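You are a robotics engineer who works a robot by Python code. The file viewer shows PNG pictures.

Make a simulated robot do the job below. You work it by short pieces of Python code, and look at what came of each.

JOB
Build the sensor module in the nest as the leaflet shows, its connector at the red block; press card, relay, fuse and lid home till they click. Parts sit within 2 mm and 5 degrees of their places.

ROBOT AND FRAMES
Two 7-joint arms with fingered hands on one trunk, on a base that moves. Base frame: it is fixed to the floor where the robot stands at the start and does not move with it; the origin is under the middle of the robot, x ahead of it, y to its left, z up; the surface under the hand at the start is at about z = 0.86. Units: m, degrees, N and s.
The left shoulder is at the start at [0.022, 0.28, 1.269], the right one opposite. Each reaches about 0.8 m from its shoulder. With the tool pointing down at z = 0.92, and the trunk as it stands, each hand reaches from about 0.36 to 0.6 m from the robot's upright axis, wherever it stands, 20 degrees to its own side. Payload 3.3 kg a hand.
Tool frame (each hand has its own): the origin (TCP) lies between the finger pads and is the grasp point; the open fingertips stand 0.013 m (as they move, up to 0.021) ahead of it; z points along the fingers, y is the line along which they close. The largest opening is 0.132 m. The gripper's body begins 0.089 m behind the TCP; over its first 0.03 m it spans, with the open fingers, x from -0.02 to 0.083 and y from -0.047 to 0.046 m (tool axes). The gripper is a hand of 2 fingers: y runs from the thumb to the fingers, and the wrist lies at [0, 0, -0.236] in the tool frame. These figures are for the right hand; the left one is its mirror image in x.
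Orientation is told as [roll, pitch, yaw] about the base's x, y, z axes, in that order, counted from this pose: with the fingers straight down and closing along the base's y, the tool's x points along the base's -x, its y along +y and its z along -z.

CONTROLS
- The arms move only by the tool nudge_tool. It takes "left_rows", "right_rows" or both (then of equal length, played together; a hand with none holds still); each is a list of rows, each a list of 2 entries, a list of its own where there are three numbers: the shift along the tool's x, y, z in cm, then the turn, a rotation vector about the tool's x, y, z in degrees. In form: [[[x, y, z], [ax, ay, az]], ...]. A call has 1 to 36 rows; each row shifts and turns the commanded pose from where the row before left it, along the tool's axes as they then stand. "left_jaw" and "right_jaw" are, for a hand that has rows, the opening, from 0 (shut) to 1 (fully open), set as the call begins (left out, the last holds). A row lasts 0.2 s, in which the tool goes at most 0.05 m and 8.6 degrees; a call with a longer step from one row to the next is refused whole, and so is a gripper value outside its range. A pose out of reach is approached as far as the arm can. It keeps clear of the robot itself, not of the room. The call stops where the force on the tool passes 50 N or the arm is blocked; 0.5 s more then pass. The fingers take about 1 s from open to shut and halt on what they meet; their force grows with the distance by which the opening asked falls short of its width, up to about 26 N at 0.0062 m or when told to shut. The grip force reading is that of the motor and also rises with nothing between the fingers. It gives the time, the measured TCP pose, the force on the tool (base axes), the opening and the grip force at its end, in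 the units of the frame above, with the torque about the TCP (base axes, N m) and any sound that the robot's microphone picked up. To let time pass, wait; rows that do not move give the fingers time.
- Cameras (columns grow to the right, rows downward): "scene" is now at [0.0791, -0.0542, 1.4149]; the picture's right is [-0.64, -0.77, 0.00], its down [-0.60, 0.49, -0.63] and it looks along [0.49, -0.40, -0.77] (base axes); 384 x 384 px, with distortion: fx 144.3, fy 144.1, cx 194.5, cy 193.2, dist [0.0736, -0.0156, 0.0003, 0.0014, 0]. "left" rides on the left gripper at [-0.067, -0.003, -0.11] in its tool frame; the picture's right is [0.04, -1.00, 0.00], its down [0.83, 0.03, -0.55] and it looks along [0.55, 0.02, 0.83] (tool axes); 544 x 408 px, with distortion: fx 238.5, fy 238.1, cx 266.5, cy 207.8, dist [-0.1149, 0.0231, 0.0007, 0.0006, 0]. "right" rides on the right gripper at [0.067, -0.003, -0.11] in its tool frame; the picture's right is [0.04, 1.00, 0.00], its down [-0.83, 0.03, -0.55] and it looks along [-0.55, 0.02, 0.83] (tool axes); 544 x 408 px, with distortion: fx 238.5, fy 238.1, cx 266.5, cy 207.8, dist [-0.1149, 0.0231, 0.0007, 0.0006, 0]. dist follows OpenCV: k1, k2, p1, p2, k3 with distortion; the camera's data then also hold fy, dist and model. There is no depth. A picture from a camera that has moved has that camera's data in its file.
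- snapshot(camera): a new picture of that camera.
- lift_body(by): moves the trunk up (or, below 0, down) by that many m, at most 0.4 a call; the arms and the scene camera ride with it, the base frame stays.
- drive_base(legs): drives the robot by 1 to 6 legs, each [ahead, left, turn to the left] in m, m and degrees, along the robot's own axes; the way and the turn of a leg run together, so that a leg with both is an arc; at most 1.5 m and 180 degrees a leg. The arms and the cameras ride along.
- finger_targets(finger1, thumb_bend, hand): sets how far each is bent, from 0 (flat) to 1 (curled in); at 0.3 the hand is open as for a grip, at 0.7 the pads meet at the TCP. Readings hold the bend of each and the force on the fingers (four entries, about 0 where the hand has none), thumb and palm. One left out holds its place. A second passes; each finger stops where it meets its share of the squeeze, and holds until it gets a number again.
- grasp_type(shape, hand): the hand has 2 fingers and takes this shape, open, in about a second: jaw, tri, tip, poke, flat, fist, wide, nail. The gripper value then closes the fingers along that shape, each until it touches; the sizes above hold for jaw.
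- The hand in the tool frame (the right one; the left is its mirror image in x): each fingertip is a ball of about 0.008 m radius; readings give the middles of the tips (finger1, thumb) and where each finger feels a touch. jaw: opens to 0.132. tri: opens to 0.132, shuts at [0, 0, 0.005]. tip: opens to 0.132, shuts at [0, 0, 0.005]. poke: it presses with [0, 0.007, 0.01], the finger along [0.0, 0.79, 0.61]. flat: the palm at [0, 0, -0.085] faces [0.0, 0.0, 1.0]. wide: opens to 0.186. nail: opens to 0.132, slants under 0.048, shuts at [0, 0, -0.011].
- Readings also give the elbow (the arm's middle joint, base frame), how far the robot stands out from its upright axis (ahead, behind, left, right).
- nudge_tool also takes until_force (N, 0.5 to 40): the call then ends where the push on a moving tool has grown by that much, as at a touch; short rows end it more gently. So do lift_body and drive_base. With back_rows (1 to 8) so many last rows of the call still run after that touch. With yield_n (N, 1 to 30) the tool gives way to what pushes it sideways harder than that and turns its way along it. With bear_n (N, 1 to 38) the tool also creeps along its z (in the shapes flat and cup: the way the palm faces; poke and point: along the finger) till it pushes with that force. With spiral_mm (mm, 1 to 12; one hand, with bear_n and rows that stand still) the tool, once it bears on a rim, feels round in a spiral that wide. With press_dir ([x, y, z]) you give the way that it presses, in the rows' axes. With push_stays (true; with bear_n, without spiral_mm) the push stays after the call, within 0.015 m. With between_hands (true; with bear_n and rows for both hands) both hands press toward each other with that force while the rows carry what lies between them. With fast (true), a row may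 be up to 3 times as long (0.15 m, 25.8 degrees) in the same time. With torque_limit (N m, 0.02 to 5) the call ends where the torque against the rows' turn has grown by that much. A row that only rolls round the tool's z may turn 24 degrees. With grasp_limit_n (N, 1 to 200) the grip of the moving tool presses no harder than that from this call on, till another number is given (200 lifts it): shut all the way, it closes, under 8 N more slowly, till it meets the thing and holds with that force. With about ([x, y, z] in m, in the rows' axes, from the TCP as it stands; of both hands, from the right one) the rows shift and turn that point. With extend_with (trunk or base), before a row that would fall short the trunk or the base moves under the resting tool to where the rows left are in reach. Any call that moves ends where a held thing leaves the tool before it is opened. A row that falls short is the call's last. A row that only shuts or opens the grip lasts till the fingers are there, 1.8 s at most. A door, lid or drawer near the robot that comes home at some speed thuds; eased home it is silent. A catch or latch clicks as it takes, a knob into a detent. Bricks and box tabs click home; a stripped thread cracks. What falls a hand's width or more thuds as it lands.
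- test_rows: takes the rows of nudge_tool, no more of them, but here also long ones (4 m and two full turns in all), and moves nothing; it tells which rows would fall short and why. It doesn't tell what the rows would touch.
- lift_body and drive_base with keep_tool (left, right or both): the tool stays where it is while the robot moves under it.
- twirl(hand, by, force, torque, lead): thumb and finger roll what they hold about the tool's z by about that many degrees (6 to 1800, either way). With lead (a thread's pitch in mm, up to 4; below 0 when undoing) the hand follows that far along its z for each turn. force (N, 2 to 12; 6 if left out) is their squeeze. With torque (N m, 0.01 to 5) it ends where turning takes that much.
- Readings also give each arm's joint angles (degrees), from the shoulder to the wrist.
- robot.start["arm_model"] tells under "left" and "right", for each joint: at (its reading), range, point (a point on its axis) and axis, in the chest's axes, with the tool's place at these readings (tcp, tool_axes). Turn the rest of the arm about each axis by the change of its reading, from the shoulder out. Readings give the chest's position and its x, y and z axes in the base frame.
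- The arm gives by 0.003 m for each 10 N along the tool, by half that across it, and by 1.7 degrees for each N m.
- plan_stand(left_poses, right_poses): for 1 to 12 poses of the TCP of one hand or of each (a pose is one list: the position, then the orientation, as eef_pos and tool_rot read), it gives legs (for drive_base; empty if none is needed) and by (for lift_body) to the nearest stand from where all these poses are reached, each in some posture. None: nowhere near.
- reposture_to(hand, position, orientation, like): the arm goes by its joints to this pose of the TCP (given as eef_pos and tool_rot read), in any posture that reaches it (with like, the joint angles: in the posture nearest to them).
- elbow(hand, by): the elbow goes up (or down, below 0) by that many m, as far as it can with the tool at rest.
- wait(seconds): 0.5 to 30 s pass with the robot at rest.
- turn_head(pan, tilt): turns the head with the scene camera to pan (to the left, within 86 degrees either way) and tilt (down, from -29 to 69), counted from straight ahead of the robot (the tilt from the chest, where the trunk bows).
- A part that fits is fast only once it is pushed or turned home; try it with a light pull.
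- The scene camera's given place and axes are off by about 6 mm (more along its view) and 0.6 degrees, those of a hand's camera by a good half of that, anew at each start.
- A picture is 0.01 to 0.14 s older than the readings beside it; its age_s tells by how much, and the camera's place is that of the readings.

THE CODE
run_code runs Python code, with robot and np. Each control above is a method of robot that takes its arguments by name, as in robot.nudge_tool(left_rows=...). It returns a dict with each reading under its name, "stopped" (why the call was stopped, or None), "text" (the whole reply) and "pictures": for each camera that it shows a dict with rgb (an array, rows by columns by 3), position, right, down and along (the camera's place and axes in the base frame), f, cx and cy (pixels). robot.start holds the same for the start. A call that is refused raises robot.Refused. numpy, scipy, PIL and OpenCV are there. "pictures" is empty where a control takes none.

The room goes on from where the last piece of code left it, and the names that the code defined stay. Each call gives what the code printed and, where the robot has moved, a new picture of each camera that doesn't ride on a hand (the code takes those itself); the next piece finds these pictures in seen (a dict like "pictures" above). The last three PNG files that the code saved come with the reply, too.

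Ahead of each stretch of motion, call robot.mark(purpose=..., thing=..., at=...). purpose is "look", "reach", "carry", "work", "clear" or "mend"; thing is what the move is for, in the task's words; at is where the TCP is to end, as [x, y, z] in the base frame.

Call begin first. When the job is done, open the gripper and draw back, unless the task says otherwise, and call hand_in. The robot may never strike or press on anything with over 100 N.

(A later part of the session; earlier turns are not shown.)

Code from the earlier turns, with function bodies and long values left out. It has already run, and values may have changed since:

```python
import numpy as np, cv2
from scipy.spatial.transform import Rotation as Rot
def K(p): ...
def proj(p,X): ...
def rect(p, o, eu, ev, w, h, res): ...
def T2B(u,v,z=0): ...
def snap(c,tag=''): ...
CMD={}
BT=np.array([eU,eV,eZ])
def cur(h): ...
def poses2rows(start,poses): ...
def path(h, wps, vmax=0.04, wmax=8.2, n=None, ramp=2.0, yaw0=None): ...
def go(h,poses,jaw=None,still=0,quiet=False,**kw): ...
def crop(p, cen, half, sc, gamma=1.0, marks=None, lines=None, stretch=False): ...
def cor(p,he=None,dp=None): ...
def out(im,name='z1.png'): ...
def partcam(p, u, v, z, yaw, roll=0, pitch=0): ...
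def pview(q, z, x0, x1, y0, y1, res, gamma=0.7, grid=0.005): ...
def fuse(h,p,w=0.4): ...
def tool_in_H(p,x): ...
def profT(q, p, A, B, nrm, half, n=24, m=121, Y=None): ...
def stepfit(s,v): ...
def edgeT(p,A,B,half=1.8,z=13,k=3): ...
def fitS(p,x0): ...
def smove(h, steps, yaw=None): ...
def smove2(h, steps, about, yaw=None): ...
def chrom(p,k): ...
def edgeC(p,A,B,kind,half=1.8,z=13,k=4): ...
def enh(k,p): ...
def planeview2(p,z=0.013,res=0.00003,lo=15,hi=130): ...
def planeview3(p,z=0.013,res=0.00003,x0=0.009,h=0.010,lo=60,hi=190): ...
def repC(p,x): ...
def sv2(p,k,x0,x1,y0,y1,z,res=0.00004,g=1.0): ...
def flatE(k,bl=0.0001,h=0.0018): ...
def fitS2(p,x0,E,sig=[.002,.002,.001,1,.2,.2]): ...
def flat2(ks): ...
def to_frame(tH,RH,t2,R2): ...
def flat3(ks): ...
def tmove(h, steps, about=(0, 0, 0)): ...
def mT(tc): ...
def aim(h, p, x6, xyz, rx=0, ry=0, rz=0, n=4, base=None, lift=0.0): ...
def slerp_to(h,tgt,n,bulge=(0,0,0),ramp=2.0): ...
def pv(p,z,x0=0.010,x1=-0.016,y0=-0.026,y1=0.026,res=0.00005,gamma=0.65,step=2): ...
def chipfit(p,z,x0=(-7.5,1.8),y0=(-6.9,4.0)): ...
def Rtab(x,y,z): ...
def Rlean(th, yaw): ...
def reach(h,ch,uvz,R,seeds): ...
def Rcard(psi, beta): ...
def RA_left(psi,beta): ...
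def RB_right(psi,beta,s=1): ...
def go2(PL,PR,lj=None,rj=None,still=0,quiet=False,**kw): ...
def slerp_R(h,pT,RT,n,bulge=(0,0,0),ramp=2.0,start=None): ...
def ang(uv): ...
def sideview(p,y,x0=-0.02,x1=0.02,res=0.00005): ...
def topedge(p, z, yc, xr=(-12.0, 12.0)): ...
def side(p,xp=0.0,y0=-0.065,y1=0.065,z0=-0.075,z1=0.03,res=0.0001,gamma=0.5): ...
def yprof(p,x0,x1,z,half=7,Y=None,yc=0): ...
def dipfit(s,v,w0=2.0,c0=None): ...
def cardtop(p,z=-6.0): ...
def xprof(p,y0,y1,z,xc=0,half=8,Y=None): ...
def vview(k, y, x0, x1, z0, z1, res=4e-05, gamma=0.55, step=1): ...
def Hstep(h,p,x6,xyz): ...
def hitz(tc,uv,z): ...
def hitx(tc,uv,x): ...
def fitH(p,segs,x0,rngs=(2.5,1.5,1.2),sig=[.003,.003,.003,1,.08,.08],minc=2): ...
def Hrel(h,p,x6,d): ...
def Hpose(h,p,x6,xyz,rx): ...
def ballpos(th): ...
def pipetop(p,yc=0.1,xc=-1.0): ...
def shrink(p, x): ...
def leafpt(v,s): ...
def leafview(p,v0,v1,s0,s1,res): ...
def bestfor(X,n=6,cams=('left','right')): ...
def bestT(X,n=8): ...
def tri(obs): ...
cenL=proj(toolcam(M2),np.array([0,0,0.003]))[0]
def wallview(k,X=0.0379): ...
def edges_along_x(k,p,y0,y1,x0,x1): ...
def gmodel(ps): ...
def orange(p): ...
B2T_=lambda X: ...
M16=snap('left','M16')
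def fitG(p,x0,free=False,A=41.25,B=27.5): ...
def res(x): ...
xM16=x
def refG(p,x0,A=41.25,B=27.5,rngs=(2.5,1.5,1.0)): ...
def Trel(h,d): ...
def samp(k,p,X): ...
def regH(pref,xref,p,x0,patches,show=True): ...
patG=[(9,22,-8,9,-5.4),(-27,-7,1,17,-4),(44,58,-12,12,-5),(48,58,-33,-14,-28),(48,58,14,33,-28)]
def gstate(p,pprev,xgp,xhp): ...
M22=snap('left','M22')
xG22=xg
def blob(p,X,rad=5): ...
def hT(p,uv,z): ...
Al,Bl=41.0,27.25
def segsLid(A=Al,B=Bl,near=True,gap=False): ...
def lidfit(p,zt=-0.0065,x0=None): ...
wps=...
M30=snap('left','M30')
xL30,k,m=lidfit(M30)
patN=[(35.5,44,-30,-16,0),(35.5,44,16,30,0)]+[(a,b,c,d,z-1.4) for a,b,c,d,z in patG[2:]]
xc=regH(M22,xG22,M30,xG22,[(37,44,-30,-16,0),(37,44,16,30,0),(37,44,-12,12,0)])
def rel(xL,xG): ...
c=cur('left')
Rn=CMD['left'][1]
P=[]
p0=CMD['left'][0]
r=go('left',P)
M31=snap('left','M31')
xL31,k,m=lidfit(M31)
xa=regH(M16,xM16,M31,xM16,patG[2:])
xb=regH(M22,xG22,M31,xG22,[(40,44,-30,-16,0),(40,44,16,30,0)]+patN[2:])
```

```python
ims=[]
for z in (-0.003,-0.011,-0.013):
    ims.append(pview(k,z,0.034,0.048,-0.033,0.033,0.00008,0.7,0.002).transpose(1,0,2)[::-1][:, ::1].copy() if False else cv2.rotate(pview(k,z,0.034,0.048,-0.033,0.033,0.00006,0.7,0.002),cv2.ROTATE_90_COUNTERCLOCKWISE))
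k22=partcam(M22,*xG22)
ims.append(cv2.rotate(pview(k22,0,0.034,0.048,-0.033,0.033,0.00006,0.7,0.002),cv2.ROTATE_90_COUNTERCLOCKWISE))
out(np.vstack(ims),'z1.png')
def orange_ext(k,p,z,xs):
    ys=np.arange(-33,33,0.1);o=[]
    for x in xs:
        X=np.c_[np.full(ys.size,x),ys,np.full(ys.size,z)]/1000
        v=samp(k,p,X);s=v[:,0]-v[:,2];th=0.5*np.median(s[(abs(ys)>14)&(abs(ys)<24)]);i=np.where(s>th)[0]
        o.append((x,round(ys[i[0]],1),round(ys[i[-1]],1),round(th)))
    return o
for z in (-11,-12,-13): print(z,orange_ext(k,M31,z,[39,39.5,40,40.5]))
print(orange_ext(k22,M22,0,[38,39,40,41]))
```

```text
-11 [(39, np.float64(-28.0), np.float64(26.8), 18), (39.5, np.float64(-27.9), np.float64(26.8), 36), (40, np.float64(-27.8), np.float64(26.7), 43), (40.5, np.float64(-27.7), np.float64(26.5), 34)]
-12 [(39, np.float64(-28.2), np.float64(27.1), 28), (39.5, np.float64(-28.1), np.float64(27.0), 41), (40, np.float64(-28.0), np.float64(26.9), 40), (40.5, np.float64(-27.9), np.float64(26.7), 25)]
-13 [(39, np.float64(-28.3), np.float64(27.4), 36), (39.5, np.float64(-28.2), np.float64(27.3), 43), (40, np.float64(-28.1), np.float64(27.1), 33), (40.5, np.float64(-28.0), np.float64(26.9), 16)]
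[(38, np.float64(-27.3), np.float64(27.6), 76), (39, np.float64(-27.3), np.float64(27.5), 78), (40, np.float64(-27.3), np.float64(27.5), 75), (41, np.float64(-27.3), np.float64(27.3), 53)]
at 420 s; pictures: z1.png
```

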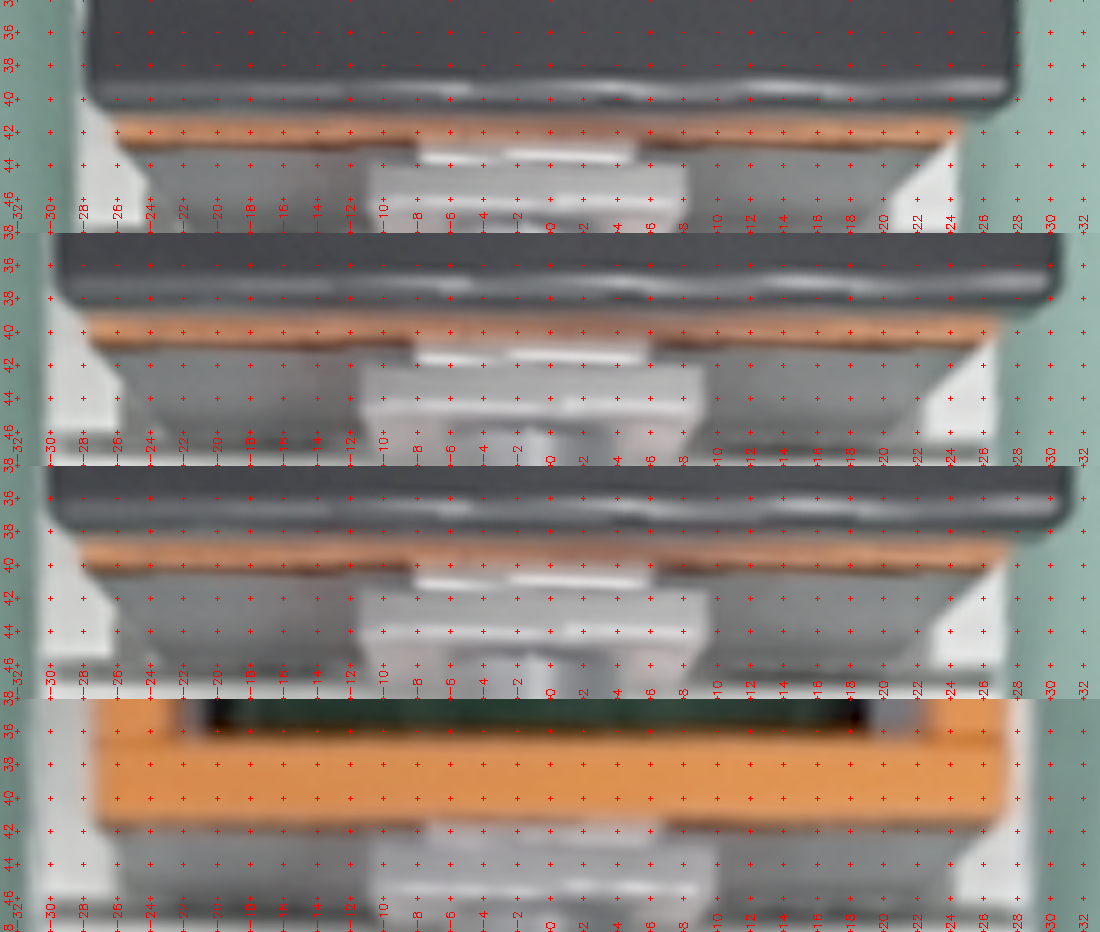

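```python
P=[Trel('left',d) for d in ([0.6,-0.6,-0.8],[0.7,-0.7,-1.8],[0.7,-0.7,-2.6])]
r=go('left',P)
M32=snap('left','M32')
xL32,k,m=lidfit(M32)
xa=regH(M16,xM16,M32,xM16,patG[2:])
xb=regH(M22,xG22,M32,xG22,[(40.5,44,-30,-16,0),(40.5,44,16,30,0)]+patN[2:])
for x in (xa,xb): print(rel(xL32,x))
for z in (-8,-9): print(z,orange_ext(k,M32,z,[40,40.5,41]))
ims=[cv2.rotate(pview(k,z,0.034,0.048,-0.033,0.033,0.00006,0.7,0.002),cv2.ROTATE_90_COUNTERCLOCKWISE) for z in (-0.0088,)]
ims.append(cv2.rotate(pview(k22,0,0.034,0.048,-0.033,0.033,0.00006,0.7,0.002),cv2.ROTATE_90_COUNTERCLOCKWISE))
out(np.vstack(ims),'z1.png')
```

```text
t=420.5 stop=None
 left T[ 0.4559 -0.3327  0.9079] rpy[ 0.4  0.  90.5] F[-0.1  0.4 -0.5] M[-0.    0.01  0.01] w=0.0528 g=5.1 q=[ 103.   33. -124.   97.  -62.    7.   32.]
  left_touch: [[0.0006, 0.0256, -0.0074], [-0.0005, -0.0288, -0.0072]]
  left joints allow a turn about the tool's z of: [210.0, -140.0]
  cmd [ 0.4573 -0.3347  0.9084  0.3637 -0.0753 90.5128]
fit u=0.4583(0.0001) v=-0.3330(0.0001) z=0.9157(0.0001) yaw=90.8317(0.0830) roll=0.8222(0.3083) pitch=0.2606(0.1214) medres 0.08 n=126
lid in tool [-0.3  -1.81 -6.99] rot [-0.46 -0.17 -0.27]
reg [ 0.4575 -0.3326  0.9057 90.8442] ncc 0.97
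reg [ 0.4573 -0.3334  0.9051 90.9174] ncc 0.94
[-0.45 -0.74  9.96 -0.01  0.82  0.26]
[ 0.4  -0.95 10.6  -0.09  0.82  0.26]
-8 [(40, np.float64(-26.3), np.float64(28.4), 27), (40.5, np.float64(-26.2), np.float64(28.4), 44), (41, np.float64(-26.1), np.float64(28.2), 49)]
-9 [(40, np.float64(-26.5), np.float64(28.7), 37), (40.5, np.float64(-26.5), np.float64(28.6), 48), (41, np.float64(-26.3), np.float64(28.4), 43)]
at 421 s; pictures: scene, z1.png
```

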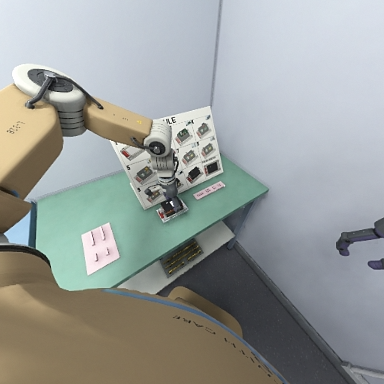

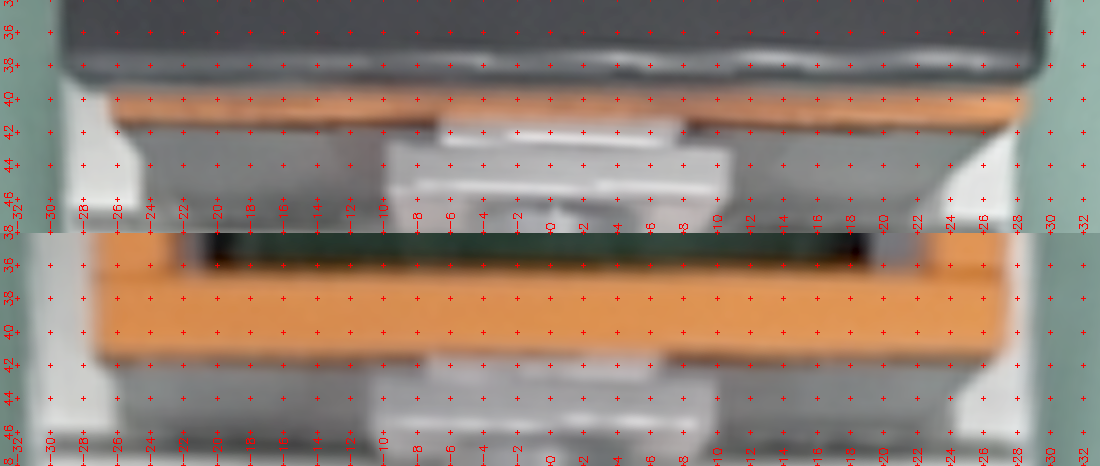

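```python
print(M31['tips'],M32['tips'])
P=[Trel('left',d) for d in ([-0.7,0,-0.1],[-0.8,0,-0.6],[-0.8,0,-1.5],[-0.8,0,-2.5],[-0.8,0,-3.5],[-0.8,0,-4.4],[-0.8,0,-5.2])]
r=go('left',P,until_force=2.5)
M33=snap('left','M33')
def chk(p,zs=(-3,-5)):
    xL,k,m=lidfit(p)
    xa=regH(M16,xM16,p,xM16,patG[2:])
    print(rel(xL,xa))
    return xL,k,xa
xL33,k,xa33=chk(M33)
print(r['left_fingertips'],r['left_finger forces'],r.get('left_touch'))
out(crop(M33,(cenL[0],cenL[1]-35),(130,115),4.0,0.7)[0],'z1.png')
```

```text
[[ 0.0002  0.0331 -0.0074]
 [-0.0009 -0.0335 -0.0081]] [[ 0.0002  0.032  -0.0077]
 [-0.0004 -0.0348 -0.0071]]
t=422.6 stop=stopped in row 7 (left hand): the force on the tool changed by as much as was asked; the commanded pose now lies on the row's line, as far along as the tool got
 left T[ 0.4557 -0.3348  0.9055] rpy[ 0.4  0.  90.5] F[-0.2  0.9  0.5] M[ 0.03 -0.04  0.03] w=0.0523 g=4.9 q=[ 102.   33. -124.   97.  -61.    6.   32.]
  left_touch: [[0.0, 0.0256, -0.0081], [0.0002, -0.0293, -0.008]]
  left joints allow a turn about the tool's z of: [210.0, -150.0]
  stopped in row 7 (left hand): the force on the tool changed by as much as was asked; the commanded pose now lies on the row's line, as far along as the tool got
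  cmd [ 0.4557 -0.3348  0.9055  0.4     0.     90.5   ]
fit u=0.4564(0.0000) v=-0.3343(0.0001) z=0.9116(0.0001) yaw=90.9429(0.0801) roll=0.0689(0.1743) pitch=-0.1700(0.1228) medres 0.08 n=126
lid in tool [-0.45 -1.78 -7.39] rot [ 0.27  0.16 -0.4 ]
reg [ 0.4565 -0.3335  0.9047 90.8999] ncc 0.971
[-0.88  0.04  6.87  0.04  0.07 -0.17]
[[0.0002, 0.032, -0.0077], [-0.0004, -0.0348, -0.0071]] [4.2, 0.0, 0.0, 0.1, 4.2, 0.1] [[0.0, 0.0256, -0.0081], [0.0002, -0.0293, -0.008]]
at 423 s; pictures: scene, z1.png
```

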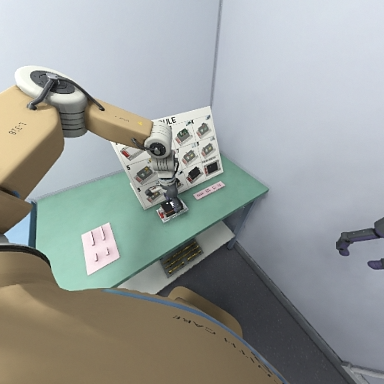

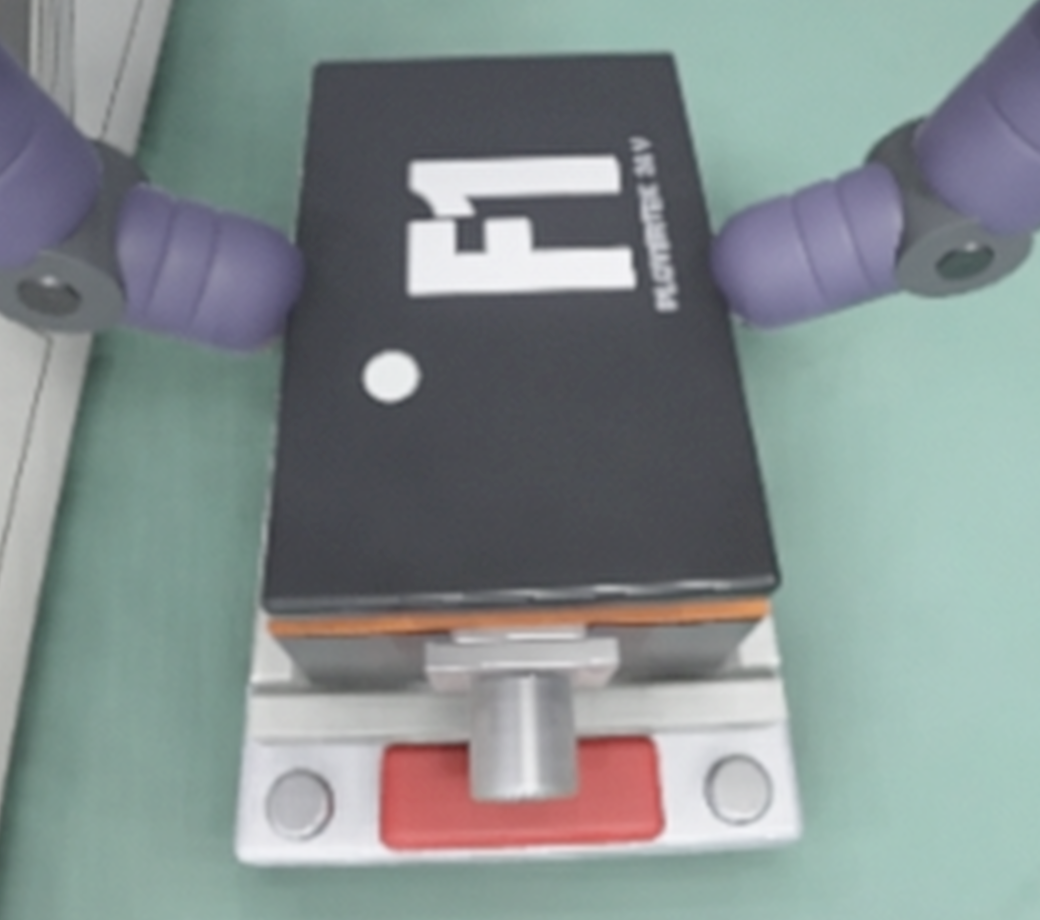

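```python
fuse('left',M33,w=0.2)
c=cur('left')
robot.mark(purpose='work',thing='lid',at=T2B(0.456,-0.3335,0.906).round(4).tolist())
P=[Trel('left',d) for d in ([0,0,0],[0,0,0.2],[0,0,1.5],[0,0.3,8],[0.2,0.6,15],[0.3,0.8,19])]
r=go('left',P,jaw=0.48,grasp_limit_n=200)
M34=snap('left','M34')
xL34,k,m=fitH(M34,segsLid(gap=True),xL33[:4])
xa34=regH(M16,xM16,M34,xM16,patG[2:]);print(rel(xL34,xa34))
tH,RH=tool_in_H(M34,xL34);print('tool in lid',(tH*1000).round(2))
print(r['left_fingertips'])
out(crop(M34,(cenL[0],cenL[1]-35),(130,115),4.0,0.7)[0],'z1.png')
```

```text
act [0.4553, -0.3348, 0.905, 0.3753, -0.0025, 90.5189] diff [-0.4, -0.0, -0.5, -0.0, -0.0, 0.0]
t=425.1 stop=None
 left T[ 0.4559 -0.3342  0.9252] rpy[ 0.4  0.1 90.5] F[-0.1  0.3 -0.3] M[-0.03  0.    0.  ] w=0.0638 g=0.1 q=[ 105.   34. -123.   98.  -63.    8.   32.]
  left joints allow a turn about the tool's z of: [210.0, -140.0]
  cmd [ 0.4556 -0.334   0.924   0.3753 -0.0025 90.5189]
fit u=0.4560(0.0001) v=-0.3348(0.0001) z=0.9114(0.0002) yaw=90.7587(0.1012) roll=0.0280(0.1649) pitch=-0.0597(0.1826) medres 0.09 n=86
reg [ 0.4558 -0.3319  0.9049 90.9064] ncc 0.968
[-2.85 -0.13  6.51 -0.15  0.03 -0.06]
tool in lid [ 2.21  1.13 11.95]
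[[0.0, 0.0387, 0.0], [-0.0005, -0.0397, -0.0011]]
at 425 s; pictures: scene, z1.png
```

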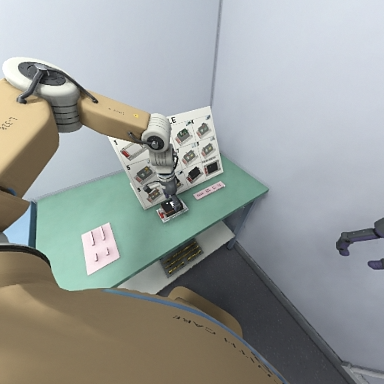

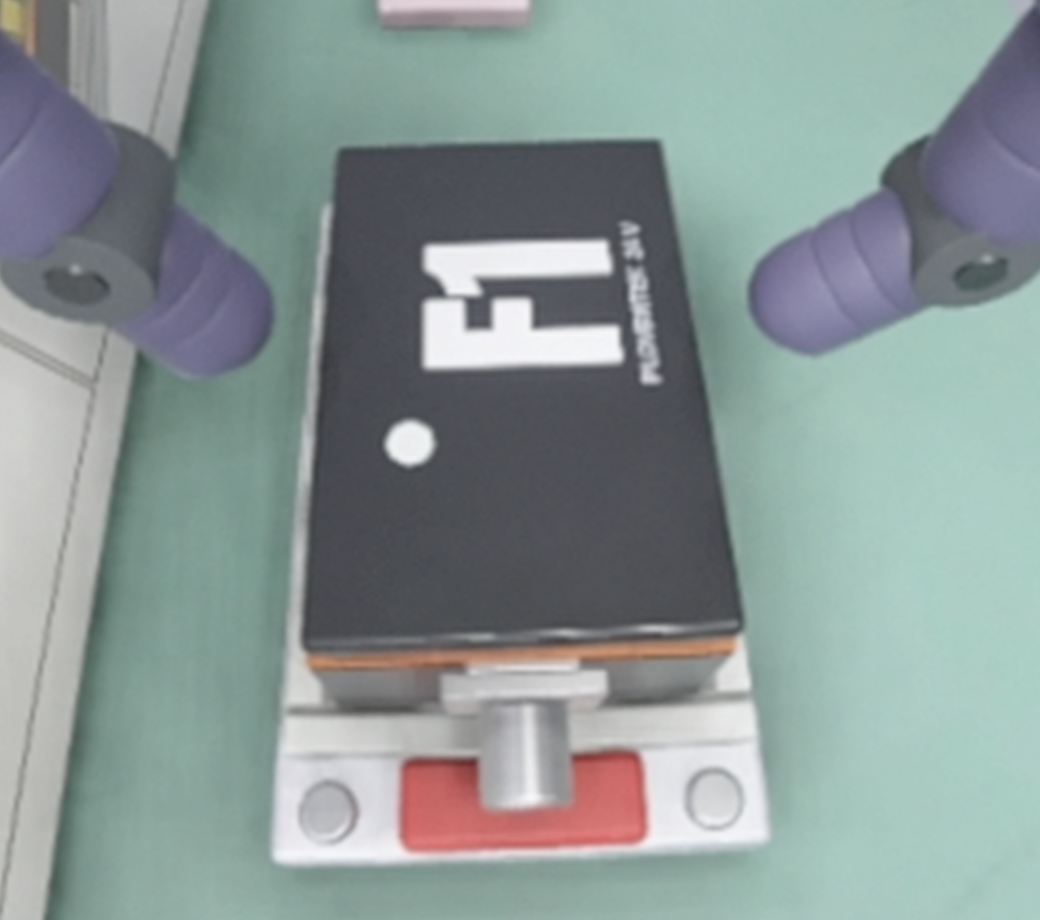

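```python
x0=xL34.copy();x0[1]=-0.3328
xL34,k,m=fitH(M34,segsLid(gap=False),x0[:4]);print(rel(xL34,xa34))
tH,RH=tool_in_H(M34,xL34);print('tool in lid',(tH*1000).round(2))
out(np.vstack([cv2.rotate(pview(k,z,0.034,0.048,-0.033,0.033,0.00006,0.7,0.002),cv2.ROTATE_90_COUNTERCLOCKWISE) for z in (0,-0.0053)]),'z1.png')
print(orange_ext(k,M34,-5.3,[41,41.5]))
```

```text
fit u=0.4560(0.0000) v=-0.3326(0.0001) z=0.9113(0.0001) yaw=90.7445(0.0795) roll=0.0730(0.1898) pitch=-0.3836(0.1642) medres 0.07 n=140
[-0.69 -0.15  6.4  -0.16  0.07 -0.38]
tool in lid [ 0.11  1.15 12.06]
[(41, np.float64(-27.5), np.float64(27.2), 34), (41.5, np.float64(-27.4), np.float64(27.1), 40)]
at 425 s; pictures: z1.png
```

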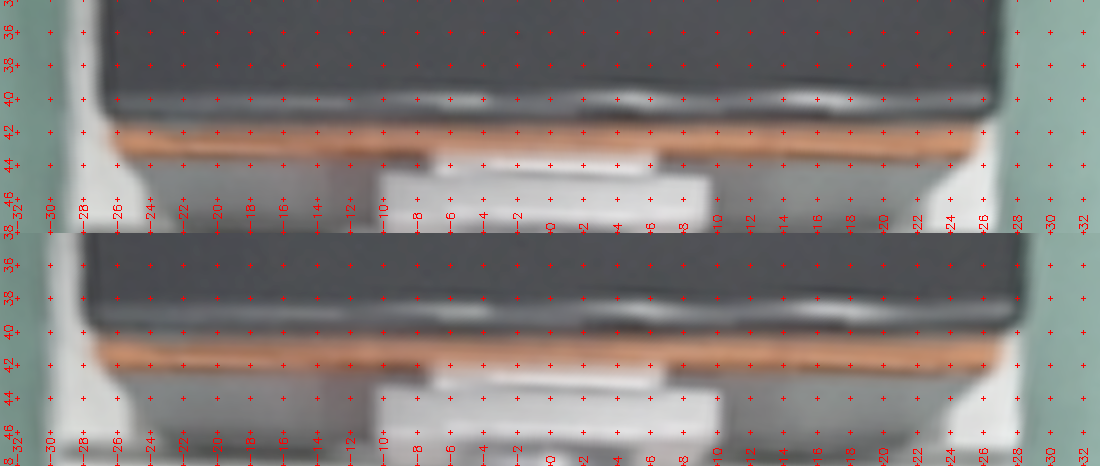

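```python
fuse('left',M34,w=0.3)
P=[Trel('left',[0.2,0,-z]) for z in (0,0.5,3,7,10.5,12.8,14.2,15.2,16.2,17.2,18.2,19.2,20.2,21.2,22.2,23.2)]
r=go('left',P,jaw=0.02,until_force=13)
print(r['left_fingertips'],r['left_finger forces'],r.get('left_touch'))
M35=snap('left','M35')
out(crop(M35,(cenL[0],cenL[1]-35),(130,115),4.0,0.7)[0],'z1.png')
```

```text
act [0.4554, -0.3336, 0.9242, 0.4201, 0.0666, 90.5194] diff [-0.2, 0.4, 0.2, 0.0, 0.1, 0.0]
t=430.7 stop=stopped in row 15 (left hand): the force on the tool changed by as much as was asked; the commanded pose now lies on the row's line, as far along as the tool got
 left T[ 0.4553 -0.3332  0.9083] rpy[ 0.4  0.  90.5] F[-0.6 -0.6  0.2] M[0.   0.   0.01] w=0.0011 g=10.5 q=[ 102.   33. -123.   97.  -62.    6.   32.]
  left joints allow a turn about the tool's z of: [210.0, -140.0]
  heard: snap
  stopped in row 15 (left hand): the force on the tool changed by as much as was asked; the commanded pose now lies on the row's line, as far along as the tool got
  cmd [ 0.4553 -0.3332  0.9083  0.4     0.     90.5   ]
[[0.0, 0.0044, -0.013], [0.0002, -0.0068, -0.0135]] [0.1, 0.0, 0.0, 0.0, 0.0, 0.0] None
at 431 s; pictures: scene, z1.png
```

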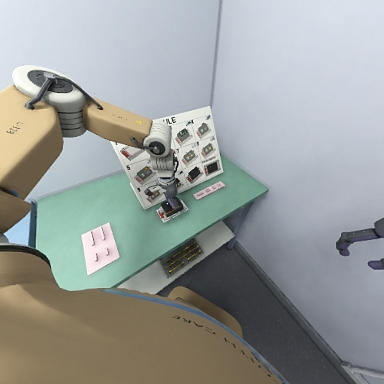

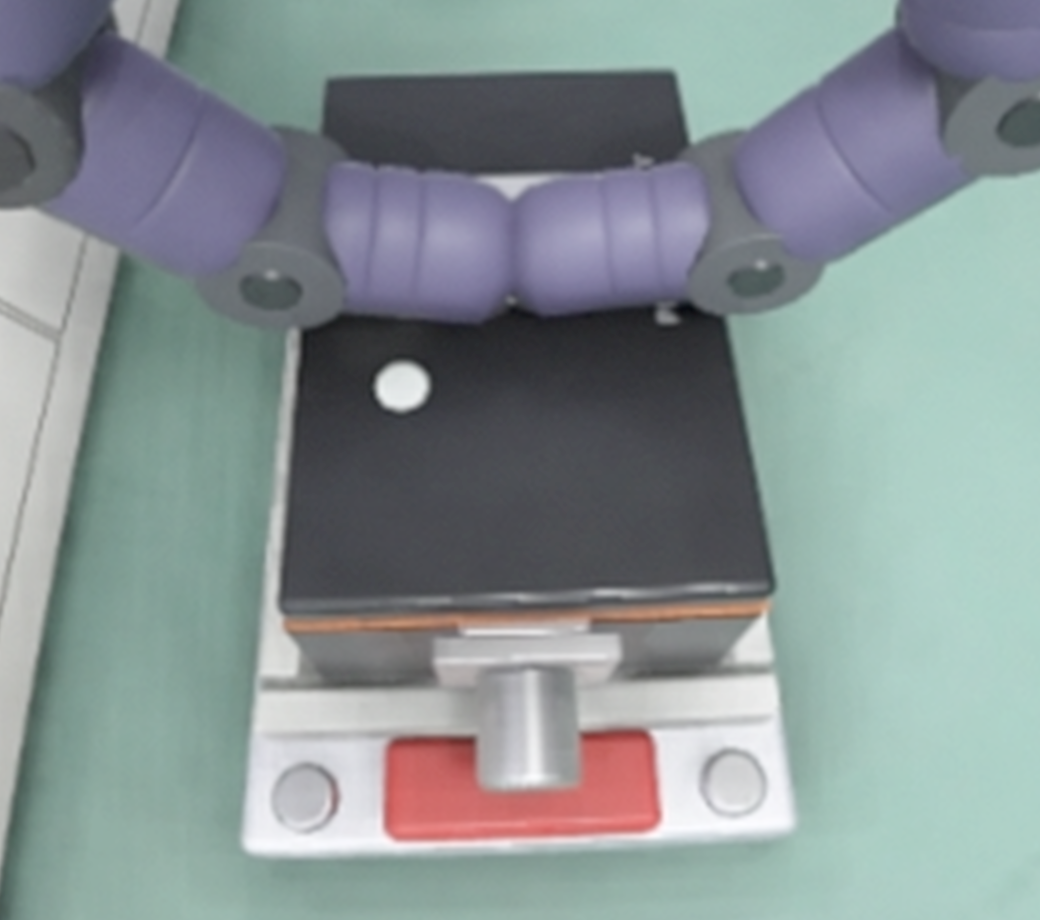

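```python
print(r['text'][-600:])
xa35=regH(M16,xM16,M35,xM16,patG[2:])
A,B=Al,Bl
sg=[([-A,B-1,0],[-A,-B+1,0]),([A,B-1,-3],[A,-B+1,-3])]
for s in (1,-1): sg+=[([A-1,s*B,0],[10,s*B,0]),([-A+1,s*B,0],[-27,s*B,0])]
x0=xa35.copy();x0[2]+=0.0046;x0[1]-=0.0007
xL35,k,m=fitH(M35,sg,x0[:4]);print(rel(xL35,xa35))
tH,RH=tool_in_H(M35,xL35);print('tool in lid',(tH*1000).round(2))
ims=[]
for p,xa in ((M33,xa33),(M35,xa35)):
    kk=partcam(p,*xa)
    ims.append(cv2.rotate(pview(kk,0.0,0.034,0.048,-0.033,0.033,0.00006,0.7,0.002),cv2.ROTATE_90_COUNTERCLOCKWISE))
out(np.vstack(ims),'z1.png')
```

```text
0.6, -83.6, 21.6, 80.6]
right_elbow: [-0.3668, -0.4905, 1.3812]
left joints allow a turn about the tool's z of: [210.0, -140.0]
trunk travel left (down, up): [-0.55, 0.211]
robot x, y, heading: [-0.0332, -0.1357, -74.0]
stands out: [0.45, 0.311, 0.496, 0.484]
chest position: [-0.0311, -0.1407, 1.2666]
chest axes: [[0.2715, -0.9623, -0.0145], [0.9624, 0.2715, -0.0002], [0.0041, -0.0139, 0.9999]]
head pan, tilt: [25.1, 48.1]
heard: snap
stopped in row 15 (left hand): the force on the tool changed by as much as was asked; the commanded pose now lies on the row's line, as far along as the tool got
reg [ 0.4565 -0.3325  0.9058 90.6636] ncc 0.963
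fit u=0.4561(0.0001) v=-0.3332(0.0001) z=0.9114(0.0001) yaw=90.6047(0.0934) roll=0.0582(0.1665) pitch=-0.3134(0.1275) medres 0.06 n=108
[-0.67  0.36  5.61 -0.06  0.06 -0.31]
tool in lid [ 0.51  0.97 -3.09]
at 431 s; pictures: z1.png
```

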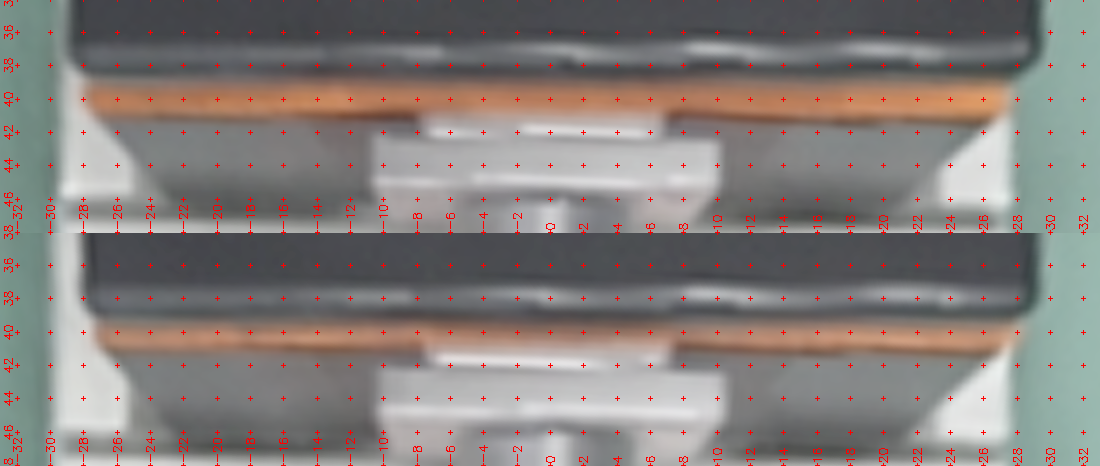

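```python
fuse('left',M35,w=0.2)
robot.mark(purpose='clear',thing='lid',at=T2B(0.39,-0.15,1.03).round(4).tolist())
P=path('left',[[0.4553,-0.331,0.925,90.5],[0.452,-0.30,0.942,90],[0.445,-0.255,0.948,88]],vmax=0.022,ramp=2)
print(len(P))
r=go('left',P,jaw=0.45)
M36=snap('left','M36')
q=proj(cor(M36),T2B(0.456,-0.32,0.9)[None])[0] if True else None
print(q)
out(crop(M36,(272,204),(272,204),2.0,0.8)[0],'z1.png')
out(crop(M36,q,(70,55),8.0,0.7)[0],'z2.png')
```

```text
act [0.4552, -0.333, 0.9083, 0.4096, -0.0106, 90.4904] diff [-0.1, 0.2, -0.0, 0.0, -0.0, -0.0]
7
t=432.5 stop=None
 left T[ 0.4452 -0.2559  0.9485] rpy[-0.   0.1 88.6] F[ 0.3 -0.6  0.1] M[-0.03  0.02  0.02] w=0.0589 g=0.1 q=[ 110.   47. -122.  121.  -69.    2.   38.]
  left joints allow a turn about the tool's z of: [210.0, -130.0]
  cmd [ 0.445 -0.255  0.948  0.     0.    88.   ]
[281.43757646 236.48415308]
at 432 s; pictures: scene, z1.png, z2.png
```

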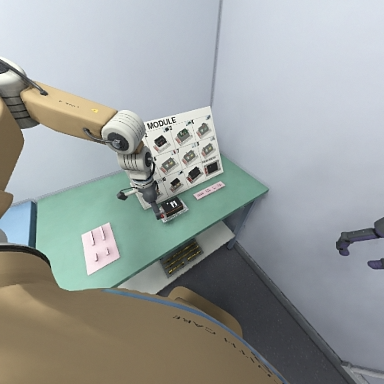

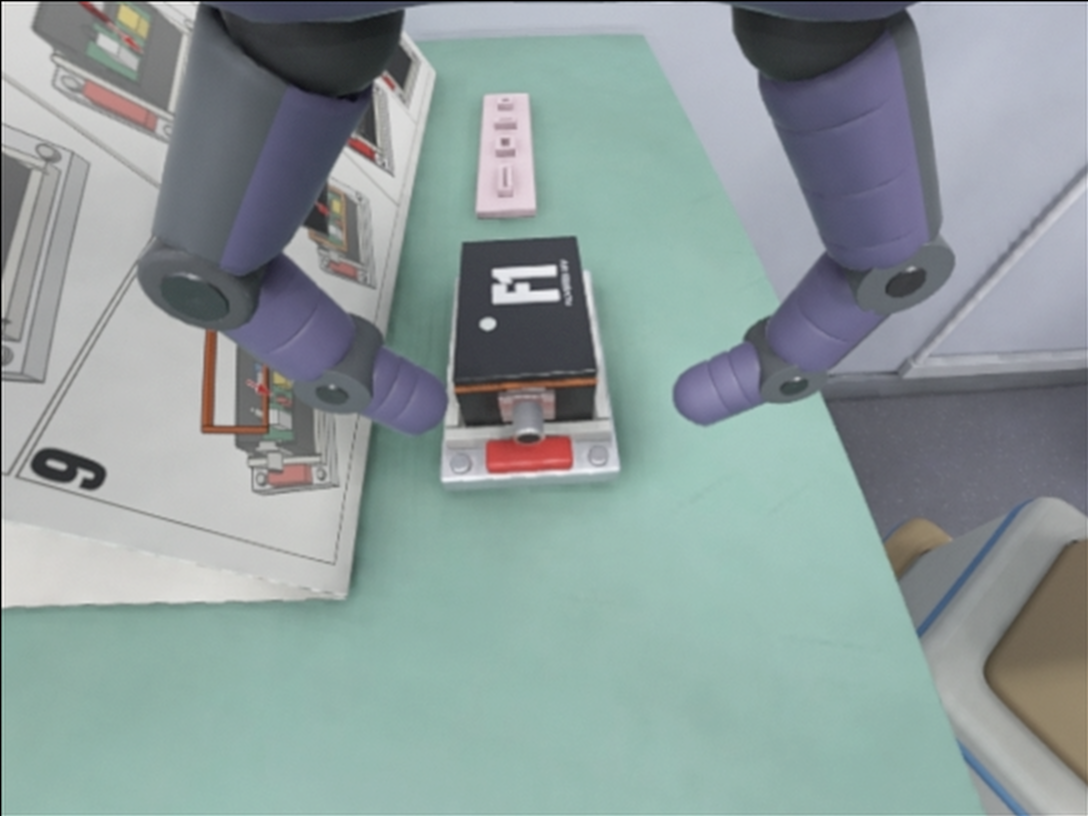

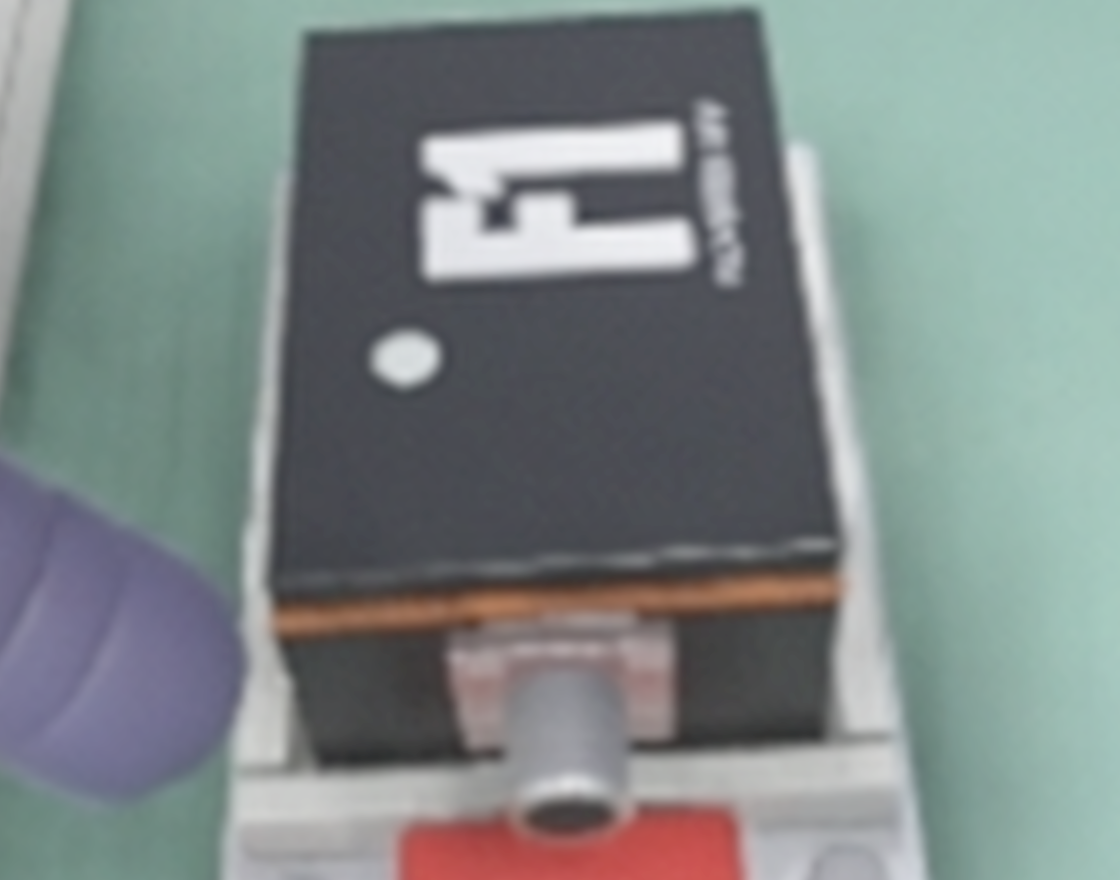

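```python
xL36,k,m=fitH(M36,segsLid(gap=False),xL35[:4])
res=0.00005
im=rect(k,[0.04125,-0.032,0.004],[0,1,0],[0,0,-1],0.064,0.040,res).copy();im=(255*(im/255.)**0.7).astype(np.uint8)
for z in range(2,-36,-2):
    y=int((0.004-z/1000)/res);cv2.putText(im,'%d'%z,(2,y+4),0,0.4,(255,0,0),1)
    for yy in range(-30,31,5): cv2.drawMarker(im,(int((yy/1000+0.032)/res),y),(255,0,0),cv2.MARKER_CROSS,5,1)
out(im,'z1.png')
def band(k,p,x=41.25):
    zs=np.arange(2,-16,-0.1)
    for ya,yb in ((-25,-14),(14,25)):
        S=[]
        for y in np.arange(ya,yb,0.5):
            v=samp(k,p,np.c_[np.full(zs.size,x),np.full(zs.size,y),zs]/1000);S.append(v[:,0]-v[:,2])
        S=np.mean(S,0);S=S-np.median(S[:10]);i=np.where(S>S.max()/2)[0];print((ya,yb),zs[i[0]].round(1),zs[i[-1]].round(1),S.max().round(0))
band(k,M36)
for p,x in ((M33,xL33),(M34,xL34),(M35,xL35)):
    print(p['tag']);kk=partcam(p,*x);band(kk,p)
for p,x in ((M36,xL36),(M35,xL35),(M34,xL34),(M33,xL33)):
    kk=partcam(p,*x);print(p['tag'],(np.array(kk['position'])*1000).round(1))
```

```text
fit u=0.4565(0.0001) v=-0.3337(0.0003) z=0.9123(0.0003) yaw=90.6332(0.1592) roll=0.0359(0.1614) pitch=0.1844(0.2117) medres 0.07 n=85
(-25, -14) -2.1 -7.2 67.0
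(14, 25) -2.0 -7.2 78.0
M33
(-25, -14) -2.6 -9.7 99.0
(14, 25) -2.6 -10.3 113.0
M34
(-25, -14) -2.4 -10.6 73.0
(14, 25) -2.2 -10.4 83.0
M35
(-25, -14) -2.2 -8.3 76.0
(14, 25) -2.1 -8.3 83.0
M36 [147.    3.6 143.4]
M35 [ 69.9  -4.7 102.6]
M34 [ 69.9  -4.7 117.5]
M33 [68.7 -4.  98.5]
at 432 s; pictures: z1.png
```

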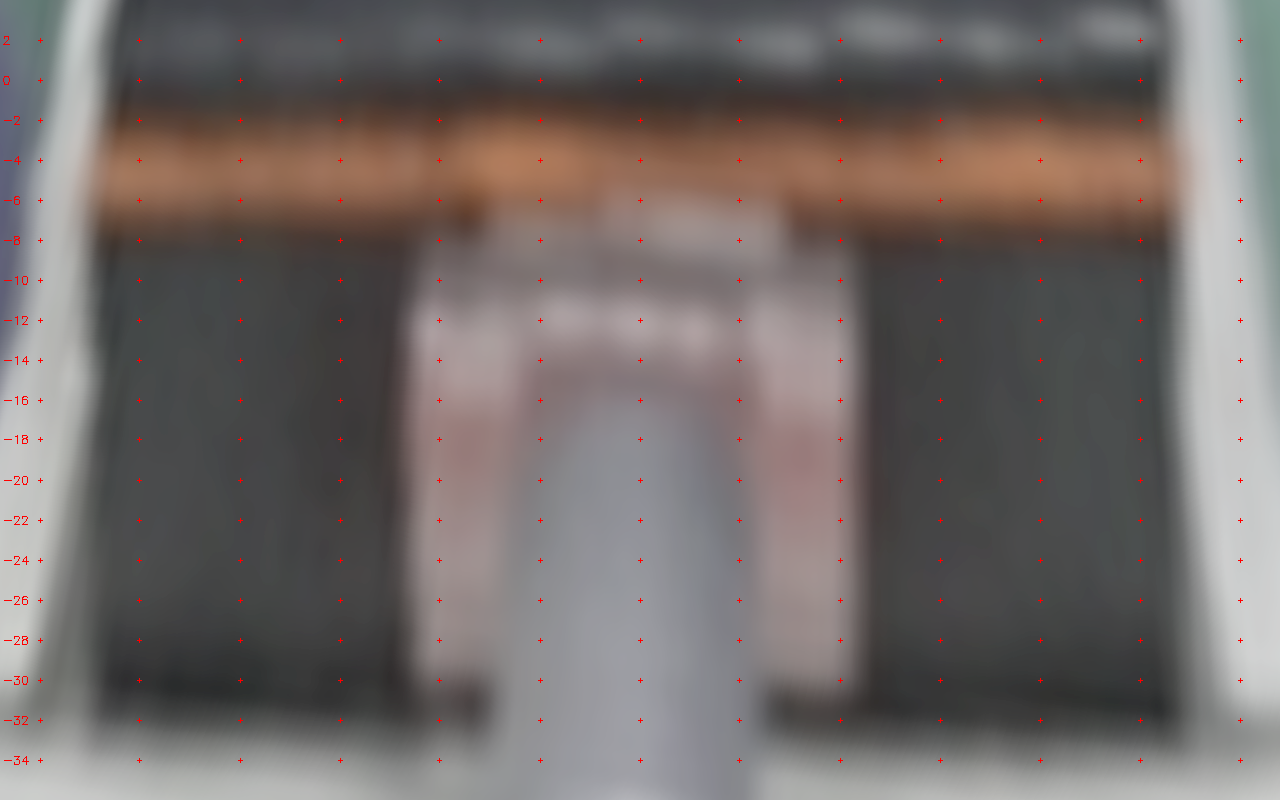

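```python
P=path('left',[[0.43,-0.20,0.985,80],[0.41,-0.12,1.03,65]],vmax=0.035,ramp=2)
print(len(P),robot.test_rows(left_rows=poses2rows(CMD['left'],P))['text'])
robot.mark(purpose='clear',thing='sensor module',at=T2B(0.41,-0.12,1.03).round(4).tolist())
r=go('left',P,jaw=0.85)
M37=snap('left','M37');S9=snap('scene','end')
out(crop(M37,(272,204),(272,204),2.0,0.8)[0],'z1.png')
out(cv2.resize(S9['rgb'][90:290,60:290],None,fx=5,fy=5,interpolation=cv2.INTER_LANCZOS4),'z2.png')
```

```text
7 left hand would fall short: row 5, 6, 7 (row 5: joint 4 at its end (1 is at the shoulder); short by 0.024 m and 4.0 degrees; the last pose is in reach with the trunk moved by -0.15 m; with extend_with the robot looks for a place from which the rows are in reach)
left fingertips at the last pose, as now bent (base frame): [[0.335, -0.202, 1.033], [0.392, -0.25, 1.034]]
t=434.2 stop=None
 left T[ 0.4235 -0.1719  1.0017] rpy[ 0.2 -0.2 75. ] F[-1.4 -0.1  0.5] M[-0.04 -0.01  0.  ] w=0.1119 g=0.0 q=[ 128.   60. -124.  145.  -75.   10.   34.]
  left hand out of reach, approached as far as the arm can: row 5 (row 5: joint 4 at its end (1 is at the shoulder); short by 0.028 m and 4.0 degrees)
  left joints allow a turn about the tool's z of: [200.0, -130.0]
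  cmd [ 0.41 -0.12  1.03  0.    0.   65.  ]
at 434 s; pictures: scene, z1.png, z2.png
```

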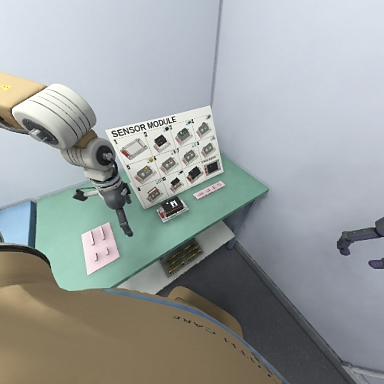

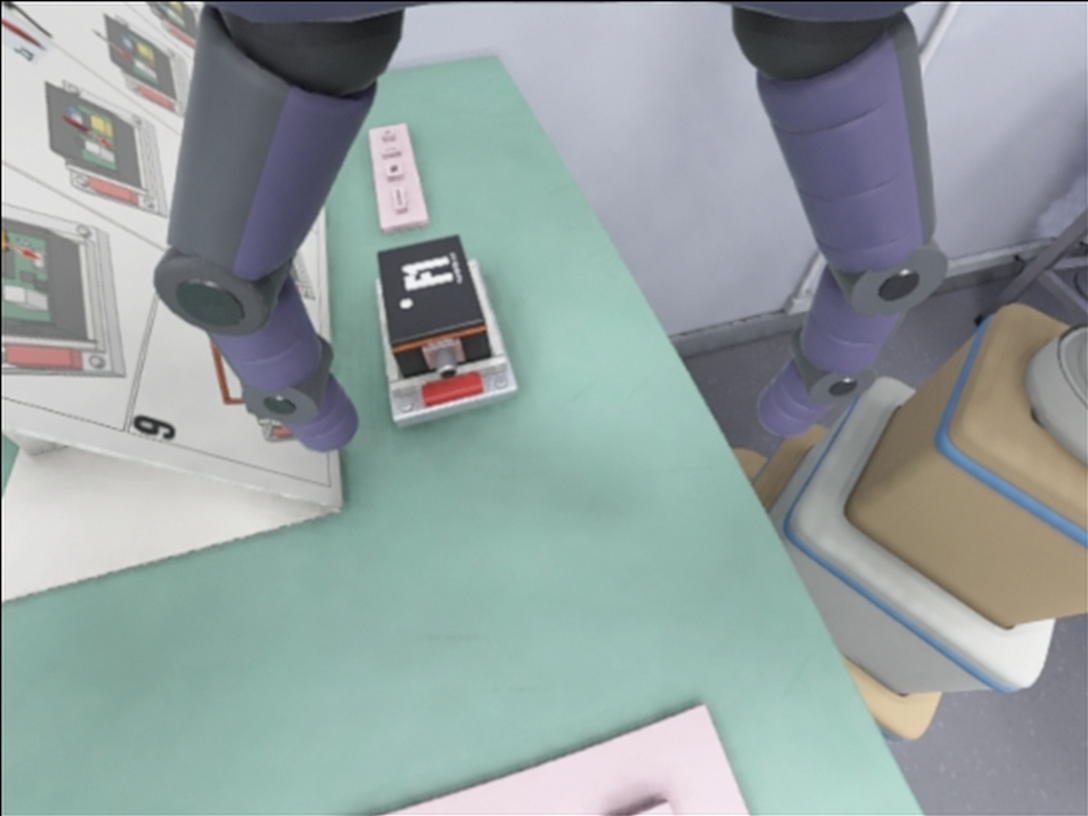

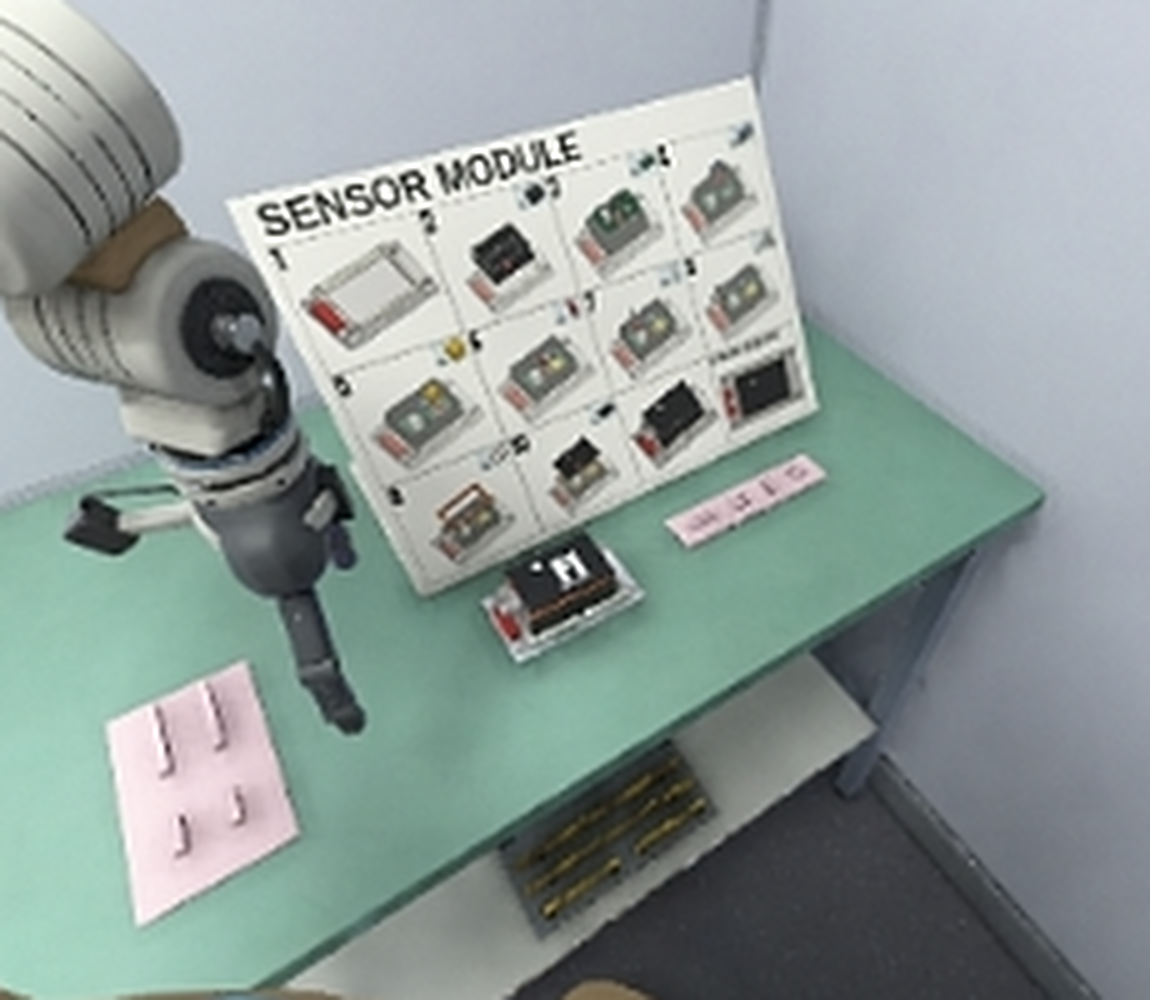

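Request:
hand_in()

```text
Handed in.
```

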